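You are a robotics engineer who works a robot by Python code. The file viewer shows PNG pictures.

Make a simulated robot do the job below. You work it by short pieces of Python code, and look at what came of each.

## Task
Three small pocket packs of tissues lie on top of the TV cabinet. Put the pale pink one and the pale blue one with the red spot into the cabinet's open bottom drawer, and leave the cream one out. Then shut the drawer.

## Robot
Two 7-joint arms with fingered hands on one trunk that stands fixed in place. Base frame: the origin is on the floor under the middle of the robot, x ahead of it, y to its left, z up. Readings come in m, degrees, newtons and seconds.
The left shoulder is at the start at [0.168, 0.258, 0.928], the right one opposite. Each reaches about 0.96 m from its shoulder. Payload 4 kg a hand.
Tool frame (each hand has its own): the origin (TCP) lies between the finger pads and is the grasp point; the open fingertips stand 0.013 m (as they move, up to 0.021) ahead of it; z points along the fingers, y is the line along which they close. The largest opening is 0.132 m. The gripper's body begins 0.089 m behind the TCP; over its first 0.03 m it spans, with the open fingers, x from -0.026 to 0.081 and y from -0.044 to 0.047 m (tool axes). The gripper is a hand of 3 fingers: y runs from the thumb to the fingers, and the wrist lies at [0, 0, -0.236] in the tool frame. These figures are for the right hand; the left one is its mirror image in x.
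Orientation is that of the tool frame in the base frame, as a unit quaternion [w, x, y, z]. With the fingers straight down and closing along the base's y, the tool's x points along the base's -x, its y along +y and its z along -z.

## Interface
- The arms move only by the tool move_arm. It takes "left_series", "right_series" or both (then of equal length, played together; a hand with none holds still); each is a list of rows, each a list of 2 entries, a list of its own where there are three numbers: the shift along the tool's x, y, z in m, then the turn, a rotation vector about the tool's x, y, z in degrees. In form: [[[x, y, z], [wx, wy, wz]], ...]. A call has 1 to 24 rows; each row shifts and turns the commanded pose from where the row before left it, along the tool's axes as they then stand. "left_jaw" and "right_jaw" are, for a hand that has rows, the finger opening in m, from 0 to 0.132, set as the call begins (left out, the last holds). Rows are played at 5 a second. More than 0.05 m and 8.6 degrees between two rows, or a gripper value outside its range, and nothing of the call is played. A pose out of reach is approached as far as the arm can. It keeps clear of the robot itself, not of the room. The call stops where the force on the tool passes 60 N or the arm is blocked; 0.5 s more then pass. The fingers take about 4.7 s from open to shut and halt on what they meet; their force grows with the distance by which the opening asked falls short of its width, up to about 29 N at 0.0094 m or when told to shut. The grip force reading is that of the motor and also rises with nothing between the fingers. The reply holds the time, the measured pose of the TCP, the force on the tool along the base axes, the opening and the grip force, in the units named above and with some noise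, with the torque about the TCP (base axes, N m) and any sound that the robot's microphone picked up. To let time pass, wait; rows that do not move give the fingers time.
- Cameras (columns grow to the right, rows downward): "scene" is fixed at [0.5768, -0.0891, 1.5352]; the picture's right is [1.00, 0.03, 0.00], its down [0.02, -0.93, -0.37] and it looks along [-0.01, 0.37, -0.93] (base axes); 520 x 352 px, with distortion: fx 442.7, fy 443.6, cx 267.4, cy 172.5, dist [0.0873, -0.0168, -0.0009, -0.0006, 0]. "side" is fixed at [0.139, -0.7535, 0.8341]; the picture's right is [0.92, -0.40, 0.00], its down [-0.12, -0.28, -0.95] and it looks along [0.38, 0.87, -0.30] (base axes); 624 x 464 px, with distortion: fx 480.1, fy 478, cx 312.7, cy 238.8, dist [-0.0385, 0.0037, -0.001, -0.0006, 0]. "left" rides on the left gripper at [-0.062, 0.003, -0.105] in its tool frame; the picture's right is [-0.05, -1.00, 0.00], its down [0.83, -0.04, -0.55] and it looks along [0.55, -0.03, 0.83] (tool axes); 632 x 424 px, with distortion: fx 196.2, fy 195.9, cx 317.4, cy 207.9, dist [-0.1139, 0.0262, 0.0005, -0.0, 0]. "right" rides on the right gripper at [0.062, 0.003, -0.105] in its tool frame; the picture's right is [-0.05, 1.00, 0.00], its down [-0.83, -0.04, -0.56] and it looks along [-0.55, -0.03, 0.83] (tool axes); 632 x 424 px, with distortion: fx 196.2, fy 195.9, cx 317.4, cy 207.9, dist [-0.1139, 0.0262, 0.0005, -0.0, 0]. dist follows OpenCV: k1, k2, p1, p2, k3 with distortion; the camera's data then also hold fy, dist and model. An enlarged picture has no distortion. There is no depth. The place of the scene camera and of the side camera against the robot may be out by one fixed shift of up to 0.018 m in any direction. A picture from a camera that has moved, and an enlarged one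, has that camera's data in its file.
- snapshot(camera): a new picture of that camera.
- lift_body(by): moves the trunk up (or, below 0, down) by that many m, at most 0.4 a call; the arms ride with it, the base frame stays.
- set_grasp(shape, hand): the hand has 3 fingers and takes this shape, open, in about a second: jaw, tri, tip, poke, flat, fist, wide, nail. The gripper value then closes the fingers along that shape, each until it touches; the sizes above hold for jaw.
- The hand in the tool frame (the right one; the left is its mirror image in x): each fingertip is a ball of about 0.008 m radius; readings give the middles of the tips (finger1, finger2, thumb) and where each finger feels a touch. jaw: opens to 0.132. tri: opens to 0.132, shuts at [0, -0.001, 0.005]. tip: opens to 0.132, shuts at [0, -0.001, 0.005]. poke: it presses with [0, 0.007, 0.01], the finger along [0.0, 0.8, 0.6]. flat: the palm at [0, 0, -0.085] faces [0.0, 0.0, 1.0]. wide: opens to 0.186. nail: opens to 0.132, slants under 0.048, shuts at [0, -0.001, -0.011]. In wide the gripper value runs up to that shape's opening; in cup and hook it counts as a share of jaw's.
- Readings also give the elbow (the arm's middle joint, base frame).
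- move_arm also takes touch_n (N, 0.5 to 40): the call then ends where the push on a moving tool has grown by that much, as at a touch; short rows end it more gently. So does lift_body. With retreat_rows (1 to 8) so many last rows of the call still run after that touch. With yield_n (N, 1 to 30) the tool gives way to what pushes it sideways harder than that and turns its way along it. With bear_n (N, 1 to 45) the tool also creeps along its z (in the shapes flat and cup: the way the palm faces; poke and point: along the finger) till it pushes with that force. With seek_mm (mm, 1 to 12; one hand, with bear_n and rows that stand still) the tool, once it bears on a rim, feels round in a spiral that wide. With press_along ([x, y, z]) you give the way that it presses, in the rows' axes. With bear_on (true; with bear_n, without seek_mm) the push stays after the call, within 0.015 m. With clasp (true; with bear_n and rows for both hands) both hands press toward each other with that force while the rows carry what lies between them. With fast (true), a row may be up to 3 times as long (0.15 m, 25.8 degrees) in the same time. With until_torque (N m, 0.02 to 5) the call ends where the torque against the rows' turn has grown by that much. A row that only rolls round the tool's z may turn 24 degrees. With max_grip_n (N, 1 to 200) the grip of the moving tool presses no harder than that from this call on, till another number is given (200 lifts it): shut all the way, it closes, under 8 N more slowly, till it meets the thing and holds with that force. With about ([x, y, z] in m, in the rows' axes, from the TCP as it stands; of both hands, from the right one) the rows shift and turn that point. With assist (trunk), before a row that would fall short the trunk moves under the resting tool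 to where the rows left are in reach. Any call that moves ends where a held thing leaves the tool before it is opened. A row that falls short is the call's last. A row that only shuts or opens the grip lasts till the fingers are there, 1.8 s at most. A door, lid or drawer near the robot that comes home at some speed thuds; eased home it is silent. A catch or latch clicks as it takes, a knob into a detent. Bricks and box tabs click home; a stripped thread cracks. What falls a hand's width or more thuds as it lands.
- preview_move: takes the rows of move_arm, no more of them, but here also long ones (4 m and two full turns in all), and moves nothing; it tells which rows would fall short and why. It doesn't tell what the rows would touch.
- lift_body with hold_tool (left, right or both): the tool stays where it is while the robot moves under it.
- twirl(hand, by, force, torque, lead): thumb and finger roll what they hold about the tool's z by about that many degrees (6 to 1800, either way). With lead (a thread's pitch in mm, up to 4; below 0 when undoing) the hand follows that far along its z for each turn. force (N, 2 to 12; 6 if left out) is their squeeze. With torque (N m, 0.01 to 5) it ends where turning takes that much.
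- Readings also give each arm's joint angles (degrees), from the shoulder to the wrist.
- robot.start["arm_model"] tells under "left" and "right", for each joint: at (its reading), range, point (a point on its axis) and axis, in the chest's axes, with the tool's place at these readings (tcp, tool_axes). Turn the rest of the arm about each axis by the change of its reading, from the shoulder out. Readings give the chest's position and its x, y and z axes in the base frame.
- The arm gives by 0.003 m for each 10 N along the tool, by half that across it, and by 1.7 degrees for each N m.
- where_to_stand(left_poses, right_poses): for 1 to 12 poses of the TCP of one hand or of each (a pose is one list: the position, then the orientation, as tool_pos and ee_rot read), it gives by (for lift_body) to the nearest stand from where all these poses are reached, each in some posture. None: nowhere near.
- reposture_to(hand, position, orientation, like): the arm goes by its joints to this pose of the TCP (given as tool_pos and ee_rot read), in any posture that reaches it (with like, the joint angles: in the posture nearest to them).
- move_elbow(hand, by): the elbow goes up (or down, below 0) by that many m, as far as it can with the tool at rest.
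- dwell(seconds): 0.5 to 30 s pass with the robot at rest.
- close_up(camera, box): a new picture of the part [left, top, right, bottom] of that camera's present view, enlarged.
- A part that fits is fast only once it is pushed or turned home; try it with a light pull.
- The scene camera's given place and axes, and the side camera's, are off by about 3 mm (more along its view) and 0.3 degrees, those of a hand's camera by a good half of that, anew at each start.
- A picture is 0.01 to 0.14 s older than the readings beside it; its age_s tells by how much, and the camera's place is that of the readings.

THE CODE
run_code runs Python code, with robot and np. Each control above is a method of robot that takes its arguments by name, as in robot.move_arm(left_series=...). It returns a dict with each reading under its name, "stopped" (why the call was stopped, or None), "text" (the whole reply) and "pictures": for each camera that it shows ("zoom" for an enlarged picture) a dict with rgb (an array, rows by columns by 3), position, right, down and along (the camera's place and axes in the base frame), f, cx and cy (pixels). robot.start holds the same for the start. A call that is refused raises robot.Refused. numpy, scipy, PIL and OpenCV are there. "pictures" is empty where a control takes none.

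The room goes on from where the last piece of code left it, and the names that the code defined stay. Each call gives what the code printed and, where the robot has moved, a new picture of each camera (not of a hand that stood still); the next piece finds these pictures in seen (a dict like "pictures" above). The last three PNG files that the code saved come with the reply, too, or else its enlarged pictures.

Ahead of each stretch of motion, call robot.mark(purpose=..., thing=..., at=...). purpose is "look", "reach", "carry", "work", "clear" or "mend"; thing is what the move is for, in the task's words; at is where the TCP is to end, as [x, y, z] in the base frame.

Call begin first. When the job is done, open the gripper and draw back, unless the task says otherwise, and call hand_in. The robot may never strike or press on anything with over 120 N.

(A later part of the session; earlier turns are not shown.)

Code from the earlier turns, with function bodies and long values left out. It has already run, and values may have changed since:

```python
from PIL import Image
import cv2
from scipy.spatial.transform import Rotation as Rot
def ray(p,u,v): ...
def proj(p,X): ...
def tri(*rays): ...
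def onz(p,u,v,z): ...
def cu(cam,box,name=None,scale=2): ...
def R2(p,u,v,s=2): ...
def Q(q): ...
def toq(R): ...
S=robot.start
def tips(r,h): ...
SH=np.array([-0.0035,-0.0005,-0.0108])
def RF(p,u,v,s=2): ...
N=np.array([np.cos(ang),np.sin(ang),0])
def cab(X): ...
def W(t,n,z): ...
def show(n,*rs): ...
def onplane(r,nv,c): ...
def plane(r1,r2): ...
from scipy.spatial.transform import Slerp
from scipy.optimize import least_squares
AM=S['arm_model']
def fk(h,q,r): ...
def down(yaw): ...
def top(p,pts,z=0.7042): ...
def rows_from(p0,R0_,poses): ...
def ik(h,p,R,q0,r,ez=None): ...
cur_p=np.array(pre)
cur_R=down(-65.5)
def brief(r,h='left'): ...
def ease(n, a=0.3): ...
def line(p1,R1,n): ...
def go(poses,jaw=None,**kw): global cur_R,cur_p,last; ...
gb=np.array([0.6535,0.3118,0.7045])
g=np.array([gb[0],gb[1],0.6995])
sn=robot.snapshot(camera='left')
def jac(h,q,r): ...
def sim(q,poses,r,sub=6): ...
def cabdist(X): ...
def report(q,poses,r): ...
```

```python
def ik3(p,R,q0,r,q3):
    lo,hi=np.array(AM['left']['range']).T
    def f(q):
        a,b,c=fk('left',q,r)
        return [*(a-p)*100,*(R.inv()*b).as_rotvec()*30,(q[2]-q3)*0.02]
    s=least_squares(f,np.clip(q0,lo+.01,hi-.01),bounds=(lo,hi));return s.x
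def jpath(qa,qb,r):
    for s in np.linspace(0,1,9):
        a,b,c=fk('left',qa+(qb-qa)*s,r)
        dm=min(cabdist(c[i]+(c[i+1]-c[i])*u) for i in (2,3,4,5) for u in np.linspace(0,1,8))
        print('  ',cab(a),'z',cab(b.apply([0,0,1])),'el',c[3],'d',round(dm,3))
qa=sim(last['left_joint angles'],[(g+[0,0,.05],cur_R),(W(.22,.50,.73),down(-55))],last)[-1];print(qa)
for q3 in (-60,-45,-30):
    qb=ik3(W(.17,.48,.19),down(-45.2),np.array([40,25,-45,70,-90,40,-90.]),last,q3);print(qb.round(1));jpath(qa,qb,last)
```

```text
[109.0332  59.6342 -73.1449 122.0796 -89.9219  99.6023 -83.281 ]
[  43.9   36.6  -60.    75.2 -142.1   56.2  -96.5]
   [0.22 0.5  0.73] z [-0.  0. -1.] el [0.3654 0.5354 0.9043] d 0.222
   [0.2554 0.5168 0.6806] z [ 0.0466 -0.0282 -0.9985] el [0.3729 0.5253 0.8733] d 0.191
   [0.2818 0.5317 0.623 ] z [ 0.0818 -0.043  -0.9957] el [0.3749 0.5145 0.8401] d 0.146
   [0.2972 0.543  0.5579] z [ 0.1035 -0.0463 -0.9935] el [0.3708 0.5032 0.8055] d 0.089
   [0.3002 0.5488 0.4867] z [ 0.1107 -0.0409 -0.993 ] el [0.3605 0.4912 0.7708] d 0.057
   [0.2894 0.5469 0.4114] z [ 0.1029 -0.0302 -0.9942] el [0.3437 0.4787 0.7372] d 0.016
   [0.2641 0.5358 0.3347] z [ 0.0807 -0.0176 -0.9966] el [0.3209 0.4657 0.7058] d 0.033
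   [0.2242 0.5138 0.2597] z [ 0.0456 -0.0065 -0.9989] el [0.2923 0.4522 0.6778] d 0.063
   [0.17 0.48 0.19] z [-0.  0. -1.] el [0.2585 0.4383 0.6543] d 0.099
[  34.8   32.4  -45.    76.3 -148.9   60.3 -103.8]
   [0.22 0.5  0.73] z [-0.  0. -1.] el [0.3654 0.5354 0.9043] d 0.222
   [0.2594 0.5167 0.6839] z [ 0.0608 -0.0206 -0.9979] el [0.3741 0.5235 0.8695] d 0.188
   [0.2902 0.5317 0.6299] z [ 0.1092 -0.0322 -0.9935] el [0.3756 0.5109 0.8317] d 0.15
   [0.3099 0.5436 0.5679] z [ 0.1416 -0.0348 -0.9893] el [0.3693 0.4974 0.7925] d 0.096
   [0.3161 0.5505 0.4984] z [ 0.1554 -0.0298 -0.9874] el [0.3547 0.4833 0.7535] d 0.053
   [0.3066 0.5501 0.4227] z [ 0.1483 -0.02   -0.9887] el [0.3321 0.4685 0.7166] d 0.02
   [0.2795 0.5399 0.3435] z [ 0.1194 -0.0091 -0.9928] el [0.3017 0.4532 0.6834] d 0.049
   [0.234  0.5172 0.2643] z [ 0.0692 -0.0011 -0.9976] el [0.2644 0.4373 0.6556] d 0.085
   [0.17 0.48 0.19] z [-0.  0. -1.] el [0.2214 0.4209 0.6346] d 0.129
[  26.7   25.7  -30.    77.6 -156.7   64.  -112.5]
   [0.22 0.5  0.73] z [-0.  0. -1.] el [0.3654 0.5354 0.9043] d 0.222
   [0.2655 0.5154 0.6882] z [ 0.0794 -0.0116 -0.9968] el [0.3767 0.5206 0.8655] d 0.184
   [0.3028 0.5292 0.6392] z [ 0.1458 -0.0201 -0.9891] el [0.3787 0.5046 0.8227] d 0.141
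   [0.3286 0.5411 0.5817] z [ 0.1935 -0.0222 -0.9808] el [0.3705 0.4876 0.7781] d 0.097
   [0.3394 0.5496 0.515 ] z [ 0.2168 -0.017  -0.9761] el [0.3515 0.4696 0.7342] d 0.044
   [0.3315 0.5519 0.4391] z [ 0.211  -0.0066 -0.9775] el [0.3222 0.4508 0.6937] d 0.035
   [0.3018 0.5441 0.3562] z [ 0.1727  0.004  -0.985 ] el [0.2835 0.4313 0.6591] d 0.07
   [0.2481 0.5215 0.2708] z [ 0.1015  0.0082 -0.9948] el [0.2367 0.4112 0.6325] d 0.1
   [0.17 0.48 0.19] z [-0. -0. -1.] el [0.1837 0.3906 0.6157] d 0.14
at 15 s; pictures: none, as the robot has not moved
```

```python
for A_ in [(.235,.55,.745)]:
  qa=sim(last['left_joint angles'],[(g+[0,0,.05],cur_R),(W(*A_),down(-60))],last)[-1];print(qa)
  for B_,q3 in [((.17,.46,.58),-20),((.17,.46,.60),-10),((.17,.45,.55),-20)]:
    qb=ik3(W(*B_),down(-50),np.array([40,35,-20,120,-130,110,-90.]),last,q3);print(B_,qb.round(1));jpath(qa,qb,last)
    qq=report(qb,[(W(.17,n,z),down(-45.2)) for n,z in ((.46,.5),(.465,.4),(.47,.3),(.48,.2),(.48,.135))],last)
```

```text
[110.5428  59.5246 -72.4302 113.8402 -89.8001 101.0787 -96.315 ]
(0.17, 0.46, 0.58) [  36.7   42.6  -20.   133.  -131.8  115.   -94.6]
   [0.235 0.55  0.745] z [-0.  0. -1.] el [0.3665 0.5351 0.9097] d 0.228
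   [0.2352 0.5338 0.7182] z [-0.0088  0.0098 -0.9999] el [0.3704 0.5283 0.8788] d 0.197
   [0.2341 0.518  0.6938] z [-0.0072  0.0137 -0.9999] el [0.3687 0.5214 0.8461] d 0.164
   [0.2313 0.5031 0.6716] z [ 0.0009  0.0129 -0.9999] el [0.3609 0.5144 0.8129] d 0.131
   [0.2263 0.4899 0.6513] z [ 0.0117  0.0089 -0.9999] el [0.3469 0.5075 0.7802] d 0.099
   [0.2185 0.4788 0.6324] z [ 0.021   0.0039 -0.9998] el [0.3268 0.5005 0.7492] d 0.076
   [0.2071 0.4701 0.6145] z [ 0.0248 -0.0001 -0.9997] el [0.3007 0.4935 0.7211] d 0.071
   [0.1912 0.464  0.5971] z [ 0.0191 -0.0016 -0.9998] el [0.2691 0.4865 0.6972] d 0.084
   [0.17 0.46 0.58] z [-0. -0. -1.] el [0.2327 0.4795 0.6783] d 0.098
[0.17 0.46 0.5 ] [  29.   43.  -23.  127. -140.  104.  -94.] el [-0.1998  0.4793  0.6721] d 0.112
[0.17  0.465 0.4  ] [  25.   41.  -28.  116. -147.   90.  -98.] el [-0.2054  0.4582  0.6617] d 0.127
[0.17 0.47 0.3 ] [  25.   36.  -31.  100. -152.   78. -103.] el [-0.1898  0.4378  0.6433] d 0.143
[0.17 0.48 0.2 ] [  28.   29.  -34.   80. -154.   64. -109.] el [-0.1525  0.4209  0.6225] d 0.14
[0.17  0.48  0.135] [  32.   22.  -35.   63. -155.   55. -114.] el [-0.1136  0.4099  0.6099] d 0.14
(0.17, 0.46, 0.6) [  41.8   45.6  -22.7  133.6 -126.5  115.   -90.6]
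   [0.235 0.55  0.745] z [-0.  0. -1.] el [0.3665 0.5351 0.9097] d 0.228
   [0.2334 0.5341 0.721 ] z [-0.0101  0.0067 -0.9999] el [0.3692 0.5296 0.8814] d 0.199
   [0.2305 0.5188 0.6992] z [-0.0114  0.0094 -0.9999] el [0.3673 0.5241 0.8517] d 0.17
   [0.2263 0.5046 0.6794] z [-0.0067  0.0087 -0.9999] el [0.3604 0.5187 0.8217] d 0.14
   [0.2203 0.4917 0.6613] z [ 0.001   0.0058 -1.    ] el [0.3484 0.5132 0.7921] d 0.111
   [0.2123 0.4807 0.6446] z [ 0.0087  0.002  -1.    ] el [0.3313 0.5078 0.7638] d 0.086
   [0.2015 0.4718 0.629 ] z [ 0.0132 -0.001  -0.9999] el [0.3092 0.5025 0.7377] d 0.073
   [0.1876 0.465  0.6142] z [ 0.0116 -0.002  -0.9999] el [0.2825 0.4972 0.7148] d 0.077
   [0.1699 0.4601 0.5999] z [ 0.0007 -0.0003 -1.    ] el [0.2517 0.4919 0.6957] d 0.091
[0.17 0.46 0.5 ] [  33.   46.  -27.  127. -137.  101.  -91.] el [-0.2003  0.4981  0.6864] d 0.099
[0.17  0.465 0.4  ] [  29.   44.  -32.  115. -144.   88.  -95.] el [-0.2042  0.4767  0.6727] d 0.114
[0.17 0.47 0.3 ] [  28.   38.  -36.  100. -149.   76. -100.] el [-0.1883  0.4549  0.6514] d 0.13
[0.17 0.48 0.2 ] [  31.   31.  -38.   79. -152.   63. -107.] el [-0.1513  0.4353  0.6281] d 0.14
[0.17  0.48  0.135] [  34.   24.  -39.   62. -153.   54. -112.] el [-0.1125  0.4213  0.6138] d 0.14
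(0.17, 0.45, 0.55) [  31.6   40.2  -20.   132.5 -137.6  112.6  -97.1]
   [0.235 0.55  0.745] z [-0.  0. -1.] el [0.3665 0.5351 0.9097] d 0.228
   [0.237  0.5334 0.7133] z [-0.0081  0.0118 -0.9999] el [0.3711 0.5272 0.8761] d 0.194
   [0.2374 0.5165 0.6844] z [-0.0043  0.0161 -0.9999] el [0.3691 0.5192 0.8405] d 0.158
   [0.2358 0.5001 0.658 ] z [ 0.0067  0.0143 -0.9999] el [0.36   0.511  0.8042] d 0.122
   [0.2315 0.485  0.634 ] z [ 0.0202  0.0088 -0.9998] el [0.3436 0.5027 0.7687] d 0.089
   [0.2239 0.4722 0.6117] z [ 0.0312  0.0025 -0.9995] el [0.3198 0.4944 0.7356] d 0.07
   [0.2119 0.4621 0.5906] z [ 0.0347 -0.0021 -0.9994] el [0.2893 0.486  0.7064] d 0.076
   [0.1943 0.4548 0.5701] z [ 0.0258 -0.0031 -0.9997] el [0.2526 0.4775 0.6824] d 0.091
   [0.17 0.45 0.55] z [-0. -0. -1.] el [0.2108 0.4689 0.6649] d 0.114
[0.17 0.46 0.5 ] [  27.   40.  -21.  128. -142.  105.  -96.] el [-0.1986  0.4659  0.6628] d 0.122
[0.17  0.465 0.4  ] [  23.   39.  -25.  116. -148.   91. -100.] el [-0.2055  0.4451  0.6545] d 0.137
[0.17 0.47 0.3 ] [  23.   34.  -29.  100. -153.   79. -105.] el [-0.1902  0.4259  0.6381] d 0.15
[0.17 0.48 0.2 ] [  27.   27.  -31.   80. -156.   65. -111.] el [-0.1527  0.4111  0.619 ] d 0.14
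[0.17  0.48  0.135] [  31.   21.  -32.   63. -157.   55. -116.] el [-0.1138  0.4021  0.6074] d 0.14
at 15 s; pictures: none, as the robot has not moved
```

```python
def overlay(z,name,r,hs=('left',),extra=[]):
    im=cv2.resize(z['rgb'],None,fx=2,fy=2,interpolation=cv2.INTER_LANCZOS4)
    im=(255*(im/255.)**0.65).astype(np.uint8)
    for h in hs:
        c=fk(h,r[h+'_joint angles'],r)[2]
        for i,X in enumerate(list(c)+extra):
            u,v=proj(z,X-SH)*2+.5;d=(X-SH-z['position'])@z['along']
            if abs(u)<5000 and abs(v)<5000:
                cv2.circle(im,(int(u),int(v)),3,(255,0,0),-1);cv2.circle(im,(int(u),int(v)),int(0.05/d*z['f']*2),(0,255,0),1)
    Image.fromarray(im).save(name)
e1=cu('side',[140,0,360,150]);overlay(e1,'e1.png',last)
e2=cu('scene',[0,0,400,200]);overlay(e2,'e2.png',last)
```

```text
at 15 s; pictures: e1.png, e2.png
```

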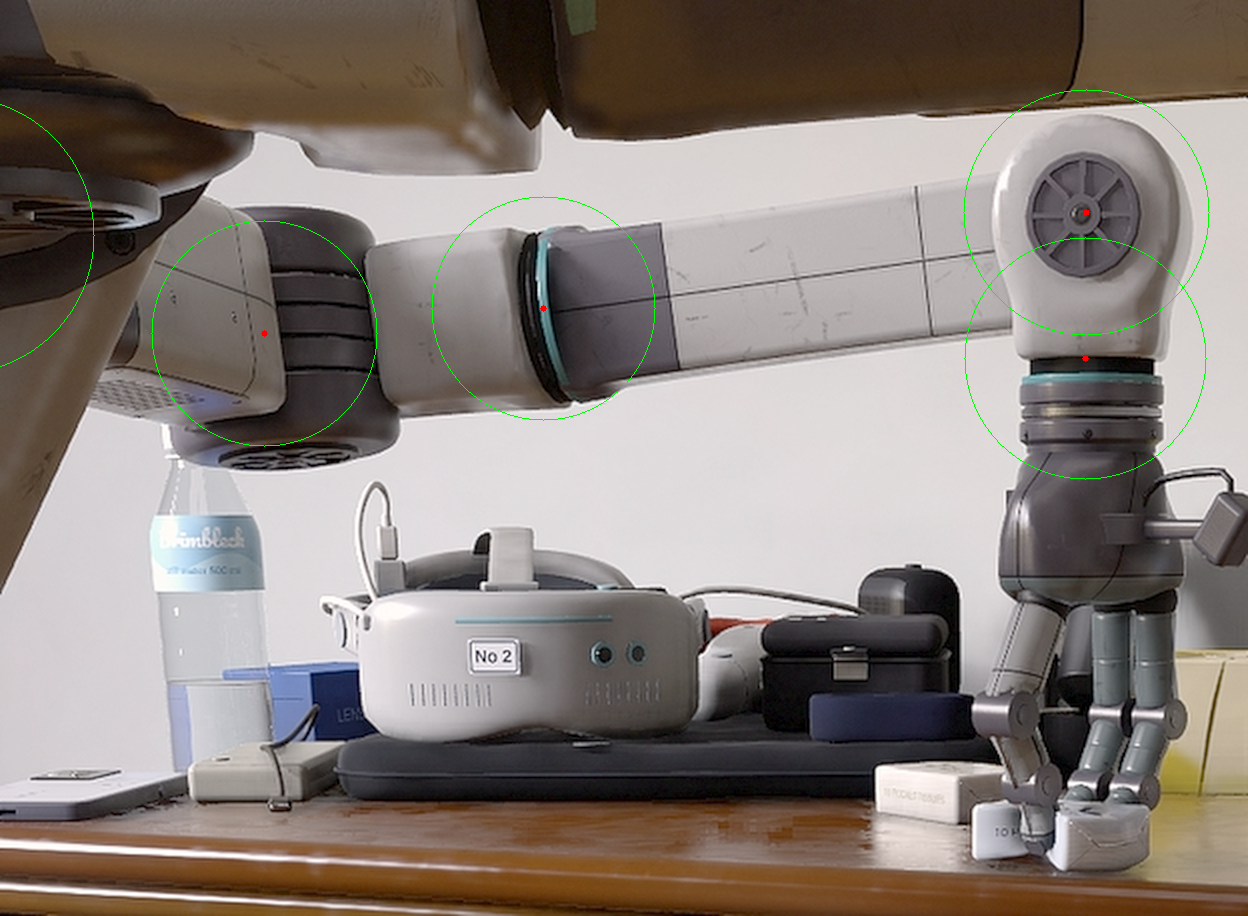

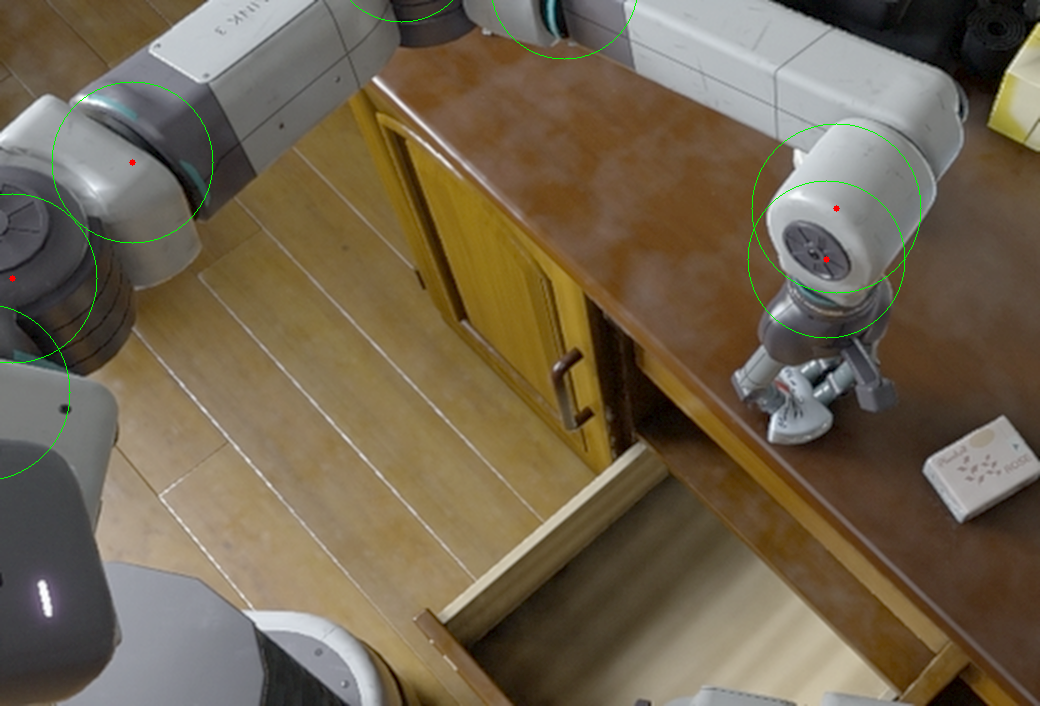

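```python
def fkfull(q,r,h='left'):
    m=AM[h];R=np.eye(3);t=np.zeros(3);pts=[];ax=[]
    for i in range(7):
        p=np.array(m['point'][i]);a=np.array(m['axis'][i]);a=a/np.linalg.norm(a)
        pts.append(R@p+t);ax.append(R@a)
        Ri=Rot.from_rotvec(a*np.radians(q[i]-m['at'][i])).as_matrix()
        t=t+R@(p-Ri@p);R=R@Ri
    C=np.array(r['chest axes']).T;c=np.array(r['chest position'])
    return np.array(pts)@C.T+c,np.array(ax)@C.T
def cyl(c0,c1,rad,nl=6,na=16):
    a=(c1-c0)/np.linalg.norm(c1-c0);u=np.cross(a,[0.3,0.5,0.81]);u/=np.linalg.norm(u);v=np.cross(a,u)
    th=np.linspace(0,2*np.pi,na,endpoint=False);ring=rad*(np.outer(np.cos(th),u)+np.outer(np.sin(th),v))
    return np.concatenate([c0+(c1-c0)*s+ring for s in np.linspace(0,1,nl)])
def cloud(q,r):
    p,a=fkfull(q,r)
    return np.concatenate([cyl(p[2],p[2]-a[2]*0.22,0.055),cyl(p[3]-a[3]*.056,p[3]+a[3]*.056,0.052,4),
        cyl(p[4]+a[4]*.08,p[4]-a[4]*.02,0.048,4),cyl(p[4],p[4]-a[4]*.285,0.042,12),cyl(p[5]-a[5]*.04,p[5]+a[5]*.095,0.04,4),cyl(p[6],p[6]-a[6]*.1,0.048,4)])
def clear(q,r):
    X=cloud(q,r);n=X@N;return float(np.min(np.hypot(np.maximum(0,0.618-n),np.maximum(0,X[:,2]-0.682))))
for z,name in ((e1,'e1.png'),(e2,'e2.png')):
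    im=cv2.resize(z['rgb'],None,fx=2,fy=2,interpolation=cv2.INTER_LANCZOS4);im=(255*(im/255.)**0.65).astype(np.uint8)
    for X in cloud(last['left_joint angles'],last):
        u,v=proj(z,X-SH)*2+.5;cv2.circle(im,(int(u),int(v)),1,(255,0,0),-1)
    for t in np.arange(-.3,.6,.02):
        u,v=proj(z,W(t,.618,.672)-SH)*2+.5;cv2.circle(im,(int(u),int(v)),2,(0,255,0),-1)
    Image.fromarray(im).save(name)
def jpath(qa,qb,r,n=9):
    for s in np.linspace(0,1,n):
        q=qa+(qb-qa)*s;a,b,c=fk('left',q,r)
        print('  ',cab(a),'z',cab(b.apply([0,0,1])),'el',c[3],'clear',round(clear(q,r),3))
def report(q,poses,r):
    for (p,R),qq in zip(poses,sim(q,poses,r)):
        a,b,c=fk('left',qq,r);print(cab(p),qq.round(0),'el',c[3],'clear',round(clear(qq,r),3))
    return qq
for A_,B_,q3 in [((.235,.55,.745),(.17,.46,.58),-20),((.235,.45,.745),(.2,.40,.58),-20),((.235,.40,.73),(.22,.36,.58),-20),((.27,.45,.745),(.3,.38,.58),-20),((.27,.40,.745),(.3,.33,.58),-20)]:
    qa=sim(last['left_joint angles'],[(g+[0,0,.05],cur_R),(W(*A_),down(-60))],last)[-1]
    qb=ik3(W(*B_),down(-50),np.array([40,35,-20,120,-130,110,-90.]),last,q3);print(B_,qb.round(1));jpath(qa,qb,last)
```

```text
(0.17, 0.46, 0.58) [  36.7   42.6  -20.   133.  -131.8  115.   -94.6]
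   [0.235 0.55  0.745] z [-0.  0. -1.] el [0.3665 0.5351 0.9097] clear 0.146
   [0.2352 0.5338 0.7182] z [-0.0088  0.0098 -0.9999] el [0.3704 0.5283 0.8788] clear 0.124
   [0.2341 0.518  0.6938] z [-0.0072  0.0137 -0.9999] el [0.3687 0.5214 0.8461] clear 0.095
   [0.2313 0.5031 0.6716] z [ 0.0009  0.0129 -0.9999] el [0.3609 0.5144 0.8129] clear 0.06
   [0.2263 0.4899 0.6513] z [ 0.0117  0.0089 -0.9999] el [0.3469 0.5075 0.7802] clear 0.025
   [0.2185 0.4788 0.6324] z [ 0.021   0.0039 -0.9998] el [0.3268 0.5005 0.7492] clear 0.016
   [0.2071 0.4701 0.6145] z [ 0.0248 -0.0001 -0.9997] el [0.3007 0.4935 0.7211] clear 0.012
   [0.1912 0.464  0.5971] z [ 0.0191 -0.0016 -0.9998] el [0.2691 0.4865 0.6972] clear 0.017
   [0.17 0.46 0.58] z [-0. -0. -1.] el [0.2327 0.4795 0.6783] clear 0.039
(0.2, 0.4, 0.58) [  47.9   39.4  -37.3  133.2 -131.9  115.   -81.1]
   [0.235 0.45  0.745] z [-0.  0. -1.] el [0.4009 0.5067 0.906 ] clear 0.159
   [0.2357 0.4436 0.7207] z [ 0.0019  0.008  -1.    ] el [0.402  0.5008 0.875 ] clear 0.126
   [0.2358 0.4365 0.6979] z [ 0.0079  0.0115 -0.9999] el [0.3986 0.4947 0.8432] clear 0.093
   [0.2348 0.4291 0.6763] z [ 0.0158  0.0115 -0.9998] el [0.3905 0.4887 0.8114] clear 0.058
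   [0.2325 0.4219 0.6558] z [ 0.0231  0.0092 -0.9997] el [0.3776 0.4826 0.7804] clear 0.025
   [0.2284 0.4151 0.6361] z [ 0.0276  0.006  -0.9996] el [0.3601 0.4766 0.7507] clear 0.011
   [0.222  0.4092 0.6171] z [ 0.0269  0.0029 -0.9996] el [0.338  0.4705 0.7233] clear 0.016
   [0.2127 0.4042 0.5984] z [ 0.0187  0.0006 -0.9998] el [0.3117 0.4644 0.6987] clear 0.017
   [0.1999 0.4001 0.5799] z [ 0.0009 -0.0006 -1.    ] el [0.2816 0.4584 0.6777] clear 0.019
(0.22, 0.36, 0.58) [  55.2   35.1  -48.   131.9 -131.9  115.   -72.5]
   [0.235 0.4   0.73 ] z [-0.      0.0001 -1.    ] el [0.4243 0.4817 0.8975] clear 0.151
   [0.2372 0.396  0.709 ] z [ 0.006   0.0058 -1.    ] el [0.4239 0.4758 0.8677] clear 0.119
   [0.2389 0.3913 0.6889] z [ 0.0136  0.0083 -0.9999] el [0.4197 0.4699 0.8374] clear 0.087
   [0.2397 0.386  0.6695] z [ 0.021   0.0084 -0.9997] el [0.4118 0.4639 0.8074] clear 0.054
   [0.2394 0.3805 0.6508] z [ 0.0266  0.007  -0.9996] el [0.3999 0.458  0.7781] clear 0.023
   [0.2376 0.375  0.6327] z [ 0.029   0.0049 -0.9996] el [0.3843 0.452  0.7499] clear 0.012
   [0.2341 0.3697 0.6149] z [ 0.0266  0.0026 -0.9996] el [0.3651 0.446  0.7234] clear 0.015
   [0.2283 0.3648 0.5973] z [ 0.0178  0.0006 -0.9998] el [0.3424 0.44   0.6991] clear 0.014
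   [0.2199 0.3602 0.5798] z [ 0.0012 -0.001  -1.    ] el [0.3165 0.4339 0.6774] clear 0.011
(0.3, 0.38, 0.58) [  62.9   25.7  -49.5  117.6 -133.4  115.   -76.8]
   [0.27  0.45  0.745] z [-0.  0. -1.] el [0.4252 0.4815 0.9045] clear 0.157
   [0.2775 0.4444 0.7218] z [ 0.0001  0.0155 -0.9999] el [0.4306 0.4702 0.8769] clear 0.128
   [0.2845 0.4372 0.6996] z [ 0.0036  0.0253 -0.9997] el [0.4324 0.4586 0.848 ] clear 0.097
   [0.2907 0.4289 0.6781] z [ 0.0088  0.03   -0.9995] el [0.4303 0.4467 0.8183] clear 0.065
   [0.2959 0.4197 0.6574] z [ 0.014   0.0302 -0.9994] el [0.4244 0.4345 0.7885] clear 0.033
   [0.2997 0.41   0.6374] z [ 0.0173  0.0266 -0.9995] el [0.4145 0.422  0.759 ] clear 0.012
   [0.3019 0.4    0.618 ] z [ 0.0173  0.0199 -0.9997] el [0.4008 0.4094 0.7304] clear 0.016
   [0.3021 0.39   0.5989] z [ 0.0124  0.0106 -0.9999] el [0.3833 0.3965 0.7033] clear 0.016
   [0.3    0.3802 0.5798] z [ 0.0011 -0.0008 -1.    ] el [0.3622 0.3835 0.6781] clear 0.015
(0.3, 0.33, 0.58) [  65.2   22.2  -56.4  118.8 -133.1  115.   -68.7]
   [0.27  0.4   0.745] z [-0.  0. -1.] el [0.4462 0.4548 0.9034] clear 0.156
   [0.2775 0.3953 0.7219] z [ 0.0028  0.0113 -0.9999] el [0.4495 0.4439 0.8748] clear 0.126
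   [0.2843 0.389  0.6994] z [ 0.0074  0.0183 -0.9998] el [0.4495 0.4327 0.8454] clear 0.095
   [0.2903 0.3813 0.6778] z [ 0.0125  0.0214 -0.9997] el [0.4458 0.4213 0.8157] clear 0.062
   [0.2952 0.3724 0.6569] z [ 0.0167  0.0212 -0.9996] el [0.4386 0.4097 0.7861] clear 0.031
   [0.2988 0.3626 0.6367] z [ 0.019   0.0183 -0.9997] el [0.4277 0.398  0.757 ] clear 0.019
   [0.301  0.3521 0.6172] z [ 0.0179  0.0134 -0.9998] el [0.4133 0.386  0.729 ] clear 0.023
   [0.3015 0.3413 0.5983] z [ 0.0123  0.0068 -0.9999] el [0.3955 0.374  0.7025] clear 0.023
   [0.3    0.3302 0.5798] z [ 0.0011 -0.0011 -1.    ] el [0.3745 0.3618 0.6779] clear 0.021
at 15 s; pictures: e1.png, e2.png
```

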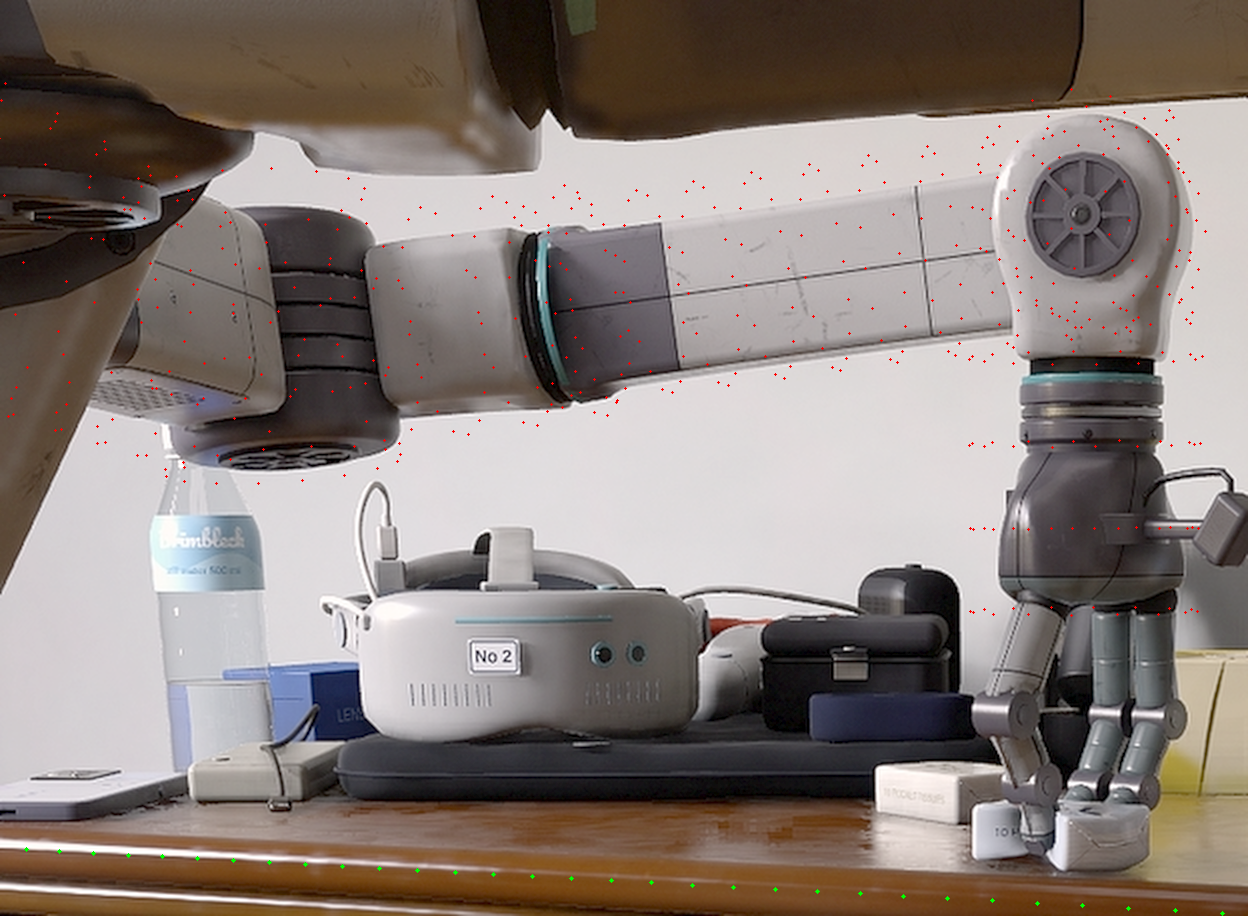

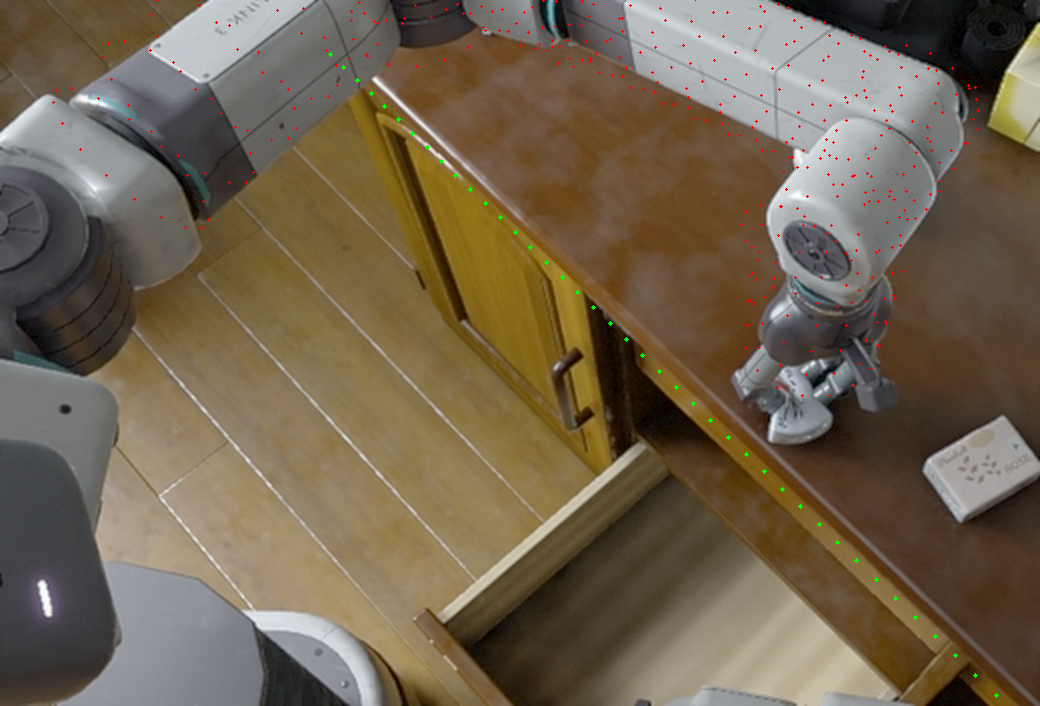

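```python
def hand_clear(q,r):
    a,b,c=fk('left',q,r)
    X=a+[.005,0,-.003]+b.apply([[sx*.04,sy*.035,.02] for sx in(-1,1) for sy in (-1,1)]+[[0,.06,-.03],[0,-.06,-.03],[-.085,0,-.09]])
    n=X@N;return float(np.min(np.hypot(np.maximum(0,0.618-n),np.maximum(0,X[:,2]-0.682))))
res=[]
QB={}
for tB in (.08,.12,.16):
  for nB in (.43,.46,.49):
    for zB in (.46,.52,.58):
      for q3 in (-25,-10):
        qb=ik3(W(tB,nB,zB),down(-50),np.array([20,45,-20,130,-130,110,-90.]),last,q3)
        if qb[3]<142 and qb[5]<114: QB[(tB,nB,zB,q3)]=qb
for A_ in [(.2,.56,.745),(.15,.55,.745),(.1,.55,.745),(.12,.52,.745),(.15,.58,.76)]:
    qa=sim(last['left_joint angles'],[(g+[0,0,.05],cur_R),(W(*A_),down(-60))],last)[-1]
    rr=[]
    for k,qb in QB.items():
        qs=[qa+(qb-qa)*s for s in np.linspace(0,1,13)]
        rr.append((round(min(clear(q,last) for q in qs),3),round(min(hand_clear(q,last) for q in qs),3),k,qb.round(0)))
    rr.sort(key=lambda x:-min(x[0],x[1]+.01));print(A_,qa.round(0))
    for x in rr[:5]:print('   ',x)
```

```text
(0.2, 0.56, 0.745) [110.  66. -72. 117. -89. 100. -99.]
    (0.042, 0.028, (0.12, 0.46, 0.58, -25), array([  37.,   64.,  -25.,  138., -119.,   99.,  -87.]))
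    (0.066, 0.026, (0.08, 0.46, 0.58, -25), array([  33.,   81.,  -25.,  142., -112.,   84.,  -85.]))
    (0.035, 0.025, (0.08, 0.43, 0.52, -10), array([   9.,   59.,  -10.,  141., -133.,   94.,  -93.]))
    (0.044, 0.024, (0.08, 0.46, 0.52, -10), array([  11.,   65.,  -10.,  138., -127.,   90.,  -94.]))
    (0.055, 0.024, (0.12, 0.49, 0.58, -25), array([  39.,   68.,  -25.,  134., -115.,   95.,  -90.]))
(0.15, 0.55, 0.745) [ 109.   76.  -71.  125.  -86.   99. -101.]
    (0.075, 0.034, (0.08, 0.46, 0.58, -25), array([  33.,   81.,  -25.,  142., -112.,   84.,  -85.]))
    (0.047, 0.034, (0.12, 0.46, 0.58, -25), array([  37.,   64.,  -25.,  138., -119.,   99.,  -87.]))
    (0.045, 0.032, (0.08, 0.43, 0.52, -10), array([   9.,   59.,  -10.,  141., -133.,   94.,  -93.]))
    (0.067, 0.031, (0.08, 0.43, 0.52, -25), array([  22.,   70.,  -25.,  140., -127.,   86.,  -85.]))
    (0.057, 0.031, (0.08, 0.46, 0.52, -10), array([  11.,   65.,  -10.,  138., -127.,   90.,  -94.]))
(0.1, 0.55, 0.745) [ 108.   87.  -70.  130.  -84.   97. -106.]
    (0.042, 0.034, (0.12, 0.43, 0.58, -25), array([  35.,   59.,  -25.,  141., -123.,  103.,  -84.]))
    (0.055, 0.031, (0.08, 0.43, 0.52, -10), array([   9.,   59.,  -10.,  141., -133.,   94.,  -93.]))
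    (0.077, 0.031, (0.08, 0.46, 0.58, -25), array([  33.,   81.,  -25.,  142., -112.,   84.,  -85.]))
    (0.05, 0.031, (0.12, 0.46, 0.58, -25), array([  37.,   64.,  -25.,  138., -119.,   99.,  -87.]))
    (0.069, 0.029, (0.08, 0.43, 0.52, -25), array([  22.,   70.,  -25.,  140., -127.,   86.,  -85.]))
(0.12, 0.52, 0.745) [109.  82. -70. 133. -85.  98. -99.]
    (0.089, 0.056, (0.08, 0.46, 0.58, -25), array([  33.,   81.,  -25.,  142., -112.,   84.,  -85.]))
    (0.069, 0.055, (0.08, 0.43, 0.52, -25), array([  22.,   70.,  -25.,  140., -127.,   86.,  -85.]))
    (0.061, 0.055, (0.08, 0.46, 0.52, -10), array([  11.,   65.,  -10.,  138., -127.,   90.,  -94.]))
    (0.073, 0.048, (0.08, 0.49, 0.58, -10), array([  20.,   80.,  -10.,  138., -111.,   84.,  -91.]))
    (0.058, 0.049, (0.12, 0.49, 0.58, -25), array([  39.,   68.,  -25.,  134., -115.,   95.,  -90.]))
(0.15, 0.58, 0.76) [ 110.   76.  -70.  120.  -86.  101. -106.]
    (0.038, 0.02, (0.12, 0.43, 0.58, -25), array([  35.,   59.,  -25.,  141., -123.,  103.,  -84.]))
    (0.048, 0.017, (0.12, 0.46, 0.58, -25), array([  37.,   64.,  -25.,  138., -119.,   99.,  -87.]))
    (0.026, 0.021, (0.12, 0.46, 0.58, -10), array([  25.,   50.,  -10.,  139., -128.,  110.,  -96.]))
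    (0.063, 0.015, (0.08, 0.46, 0.58, -25), array([  33.,   81.,  -25.,  142., -112.,   84.,  -85.]))
    (0.034, 0.015, (0.12, 0.49, 0.58, -10), array([  27.,   56.,  -10.,  135., -123.,  106.,  -97.]))
at 15 s; pictures: none, as the robot has not moved
```

```python
r=go([(cur_p,cur_R)]*2,jaw=0.039,max_grip_n=5)
print(r['text'])
z=cu('left',[230,100,410,270],'h1.png',1)
```

```text
t 16.4 stop None | pos [0.6542, 0.3119, 0.6994] cab [0.2397 0.684  0.6994] F [0.7, 0.5, -0.4] w 0.038 g 0.0
  q [108.2, 61.3, -74.3, 95.5, -94.7, 96.3, -122.5] elbow cab [-0.1349  0.6325  0.9006] tips [[-0.0127, 0.0283, 0.0052], [0.0123, 0.0275, 0.005], [0.0001, -0.0282, 0.0053]]
   left_mean force [-0.23, -0.15, 0.41]
   right_mean force [-0.11, 0.32, -0.04]
   left joints allow a turn about the tool's z of [50.0, -290.0]
time_s: 16.4
left_tool_pos: [0.6542, 0.3119, 0.6994]
left_ee_rot: [0.001, 0.542, 0.84, -0.001]
left_wrist_force: [0.7, 0.5, -0.4]
left_mean force: [-0.23, -0.15, 0.41]
left_ft_torque: [-0.01, 0.03, 0.01]
left_gripper_width: 0.038
left_grasp_force: 0.0
left_shape: jaw
left_fingertips: [[-0.0127, 0.0283, 0.0052], [0.0123, 0.0275, 0.005], [0.0001, -0.0282, 0.0053]]
left_joint angles: [108.2, 61.3, -74.3, 95.5, -94.7, 96.3, -122.5]
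left_elbow: [0.3537, 0.5414, 0.9006]
right_tool_pos: [0.6468, -0.0482, 0.8676]
right_ee_rot: [-0.001, 0.001, 1.0, -0.002]
right_wrist_force: [0.3, -0.2, 0.2]
right_mean force: [-0.11, 0.32, -0.04]
right_ft_torque: [0.0, -0.01, 0.01]
right_gripper_width: 0.1317
right_grasp_force: 0.1
right_shape: jaw
right_fingertips: [[0.0123, 0.0742, 0.0045], [-0.0112, 0.0741, 0.0047], [-0.0004, -0.0757, 0.0035]]
right_joint angles: [119.7, 22.9, -64.1, 102.3, 96.4, -115.4, -9.2]
right_elbow: [0.4886, -0.364, 0.9466]
left joints allow a turn about the tool's z of: [50.0, -290.0]
trunk travel left (down, up): [-0.014, 0.448]
chest position: [0.1397, 0.001, 0.947]
chest axes: [[0.8714, -0.0006, -0.4906], [0.0, 1.0, -0.0012], [0.4906, 0.001, 0.8714]]
at 16 s; pictures: scene, left, side, h1.png
```

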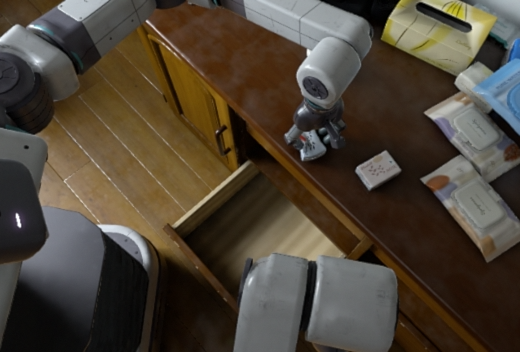

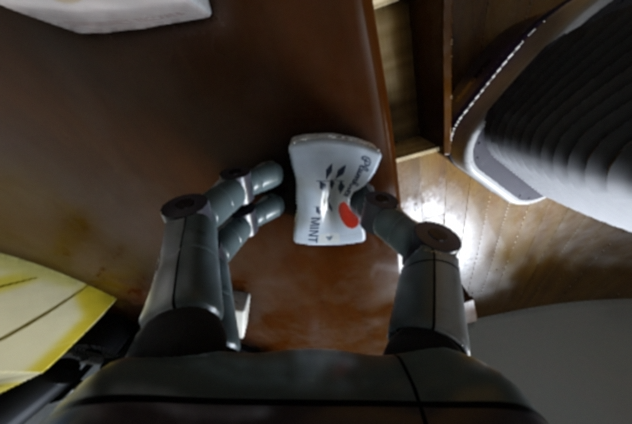

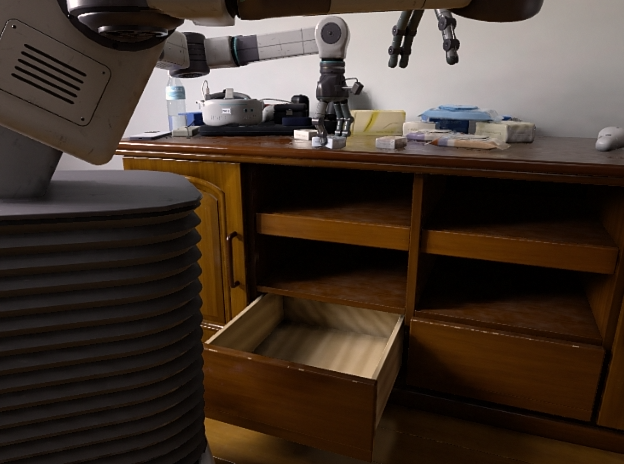

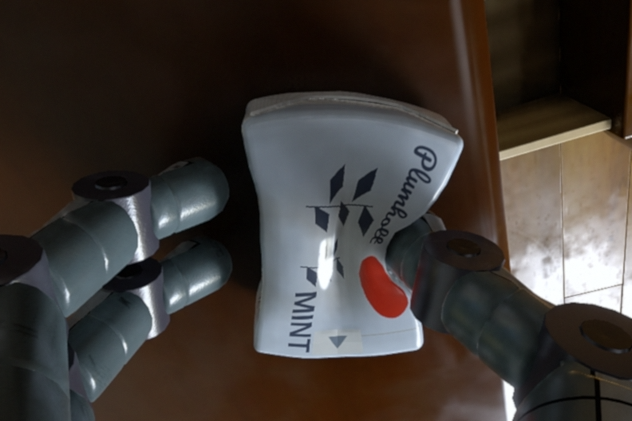

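```python
import time
r=robot.dwell(seconds=2.0);brief(r)
z=cu('left',[230,100,410,270],'h1.png',1)
z=cu('side',[290,105,370,165],'h2.png',1)
```

```text
t 18.4 stop None | pos [0.6542, 0.3119, 0.6995] cab [0.2397 0.684  0.6995] F [-1.1, 0.6, 0.7] w 0.0379 g 0.1
  q [108.2, 61.3, -74.3, 95.5, -94.7, 96.3, -122.5] elbow cab [-0.1349  0.6325  0.9006] tips [[-0.0127, 0.0283, 0.0052], [0.0123, 0.0275, 0.005], [0.0001, -0.0282, 0.0053]]
   left_mean force [-0.06, 0.28, 0.08]
   right_mean force [0.05, -0.09, -0.02]
at 18 s; pictures: scene, side, h1.png, h2.png
```

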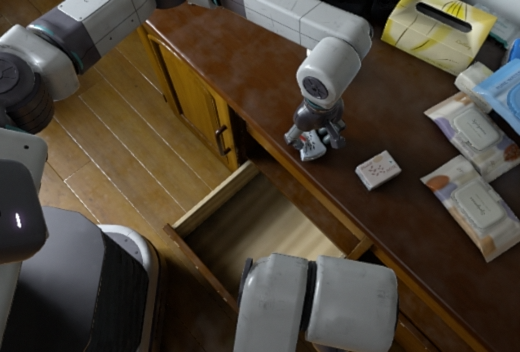

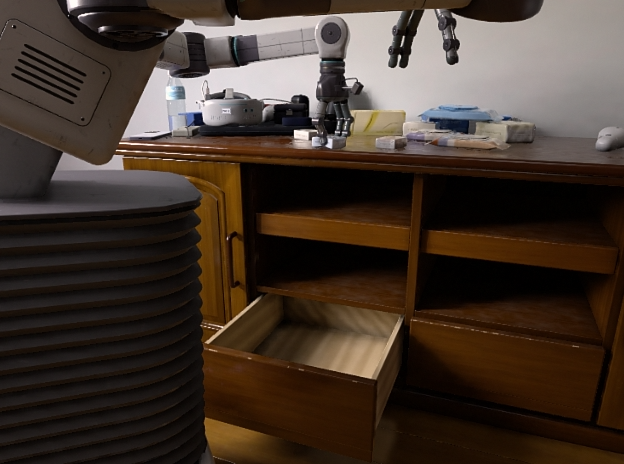

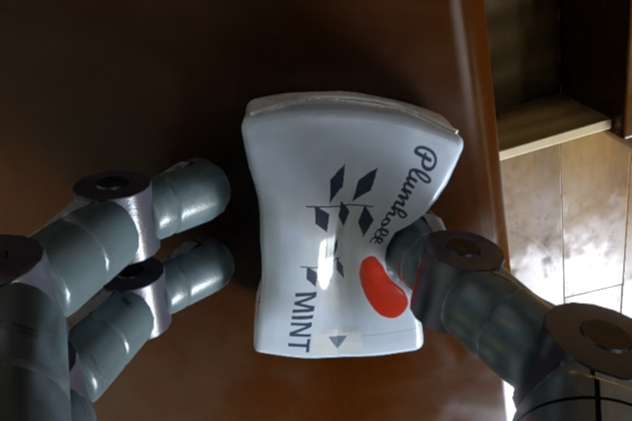

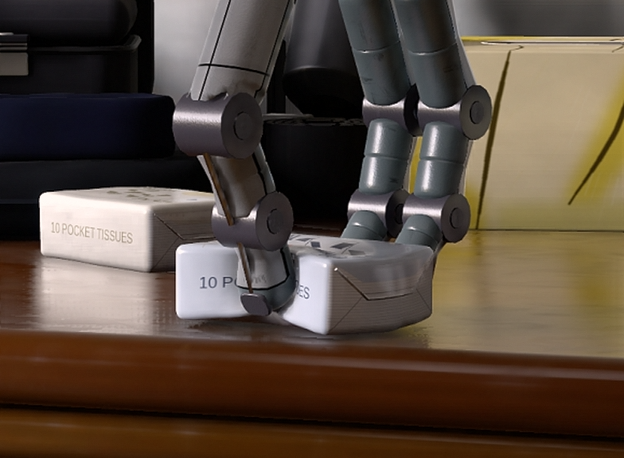

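```python
k1=cu('left',[280,125,400,255],'k1.png')
k2=cu('side',[305,120,355,158],'k2.png')
k3=cu('scene',[272,112,352,168],'k3.png')
```

```text
at 18 s; pictures: k1.png, k2.png, k3.png
```

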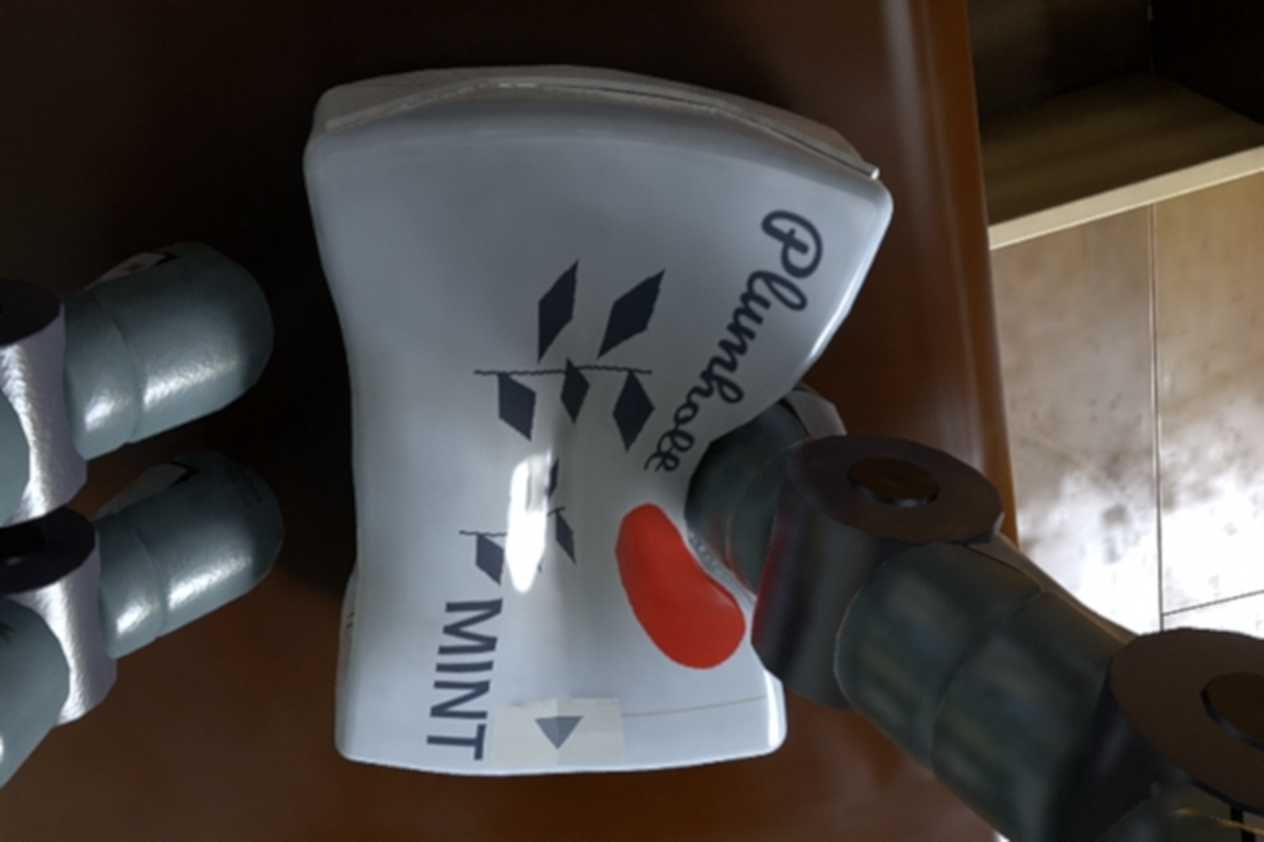

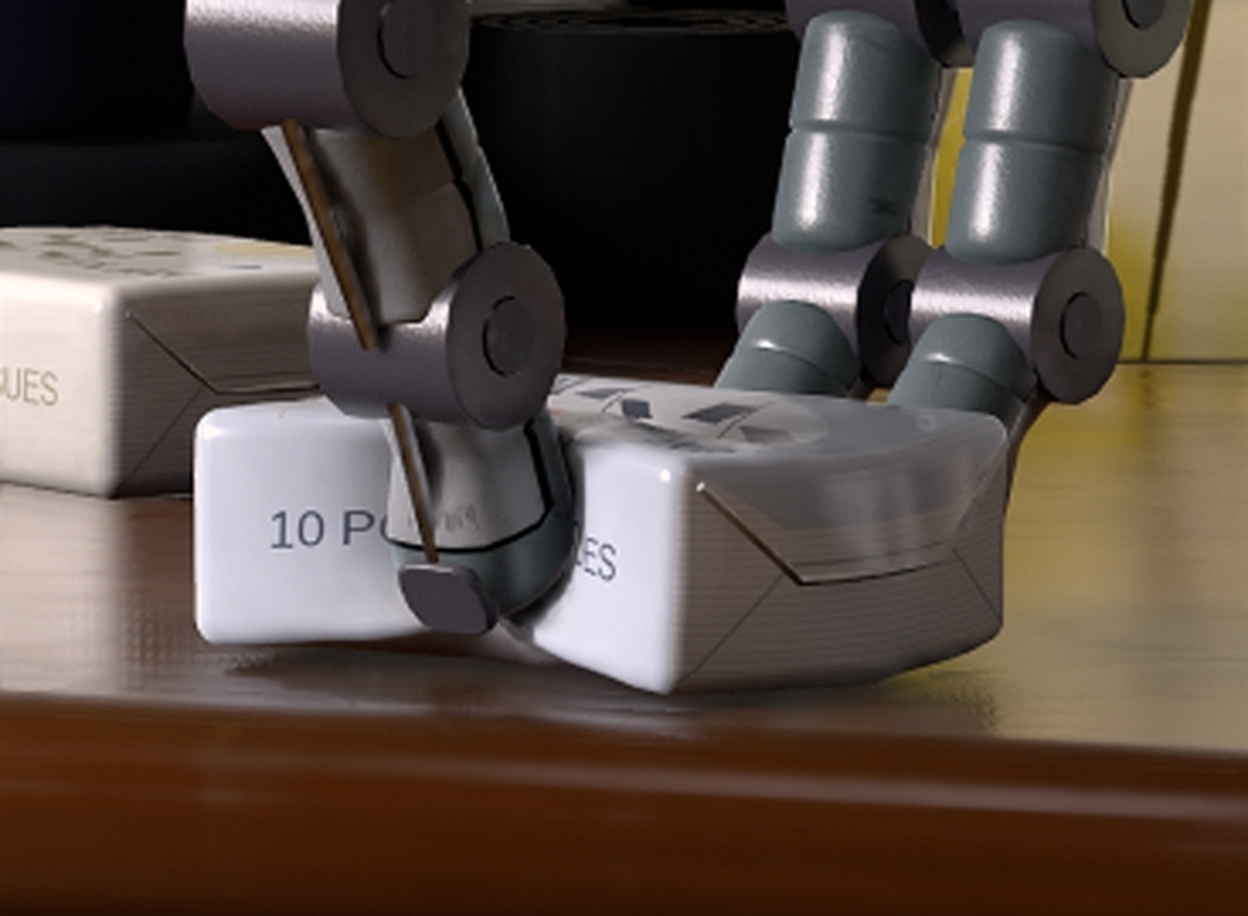

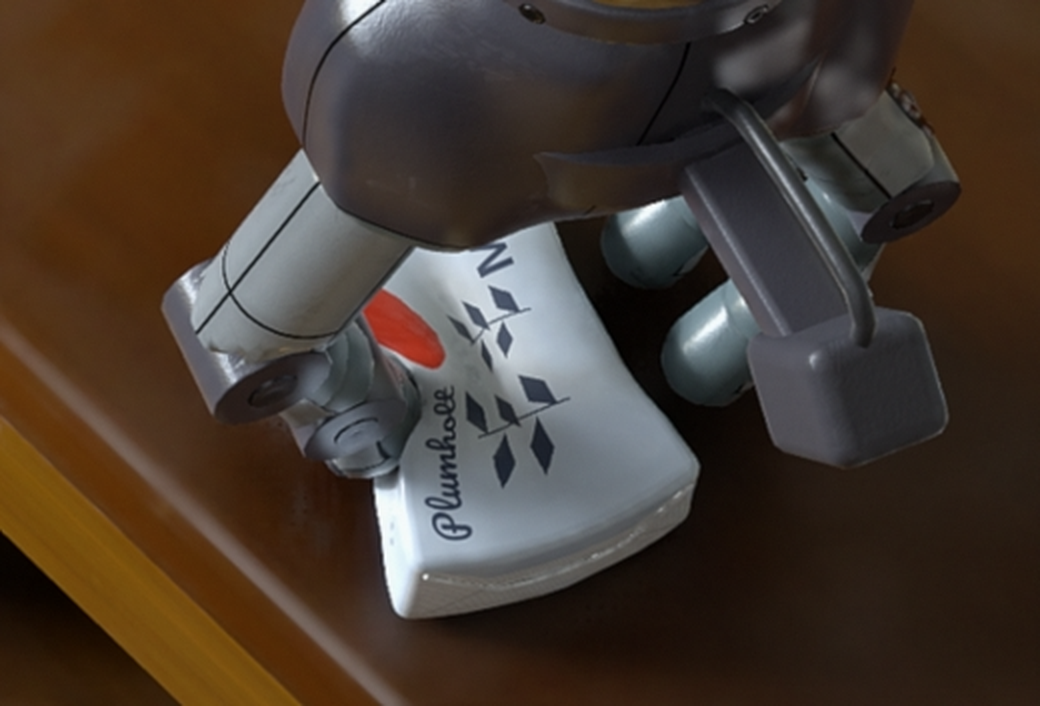

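```python
robot.mark(purpose='mend',thing='pale blue tissue pack with the red spot',at=[float(x) for x in cur_p])
r=go([(cur_p,cur_R)]*3,jaw=0.026,max_grip_n=3)
z=cu('left',[230,100,410,270],'h1.png',1)
```

```text
t 20.0 stop None | pos [0.6543, 0.3119, 0.6994] cab [0.2397 0.684  0.6994] F [0.3, 0.0, -0.2] w 0.0253 g 0.1
  q [108.2, 61.3, -74.3, 95.5, -94.7, 96.3, -122.5] elbow cab [-0.1349  0.6325  0.9006] tips [[-0.0121, 0.0209, 0.0056], [0.0121, 0.0211, 0.0062], [0.0002, -0.0222, 0.0034]]
   left_mean force [-0.08, 0.17, 0.21]
   right_mean force [0.02, 0.11, 0.27]
   left joints allow a turn about the tool's z of [50.0, -290.0]
at 20 s; pictures: scene, left, side, h1.png
```

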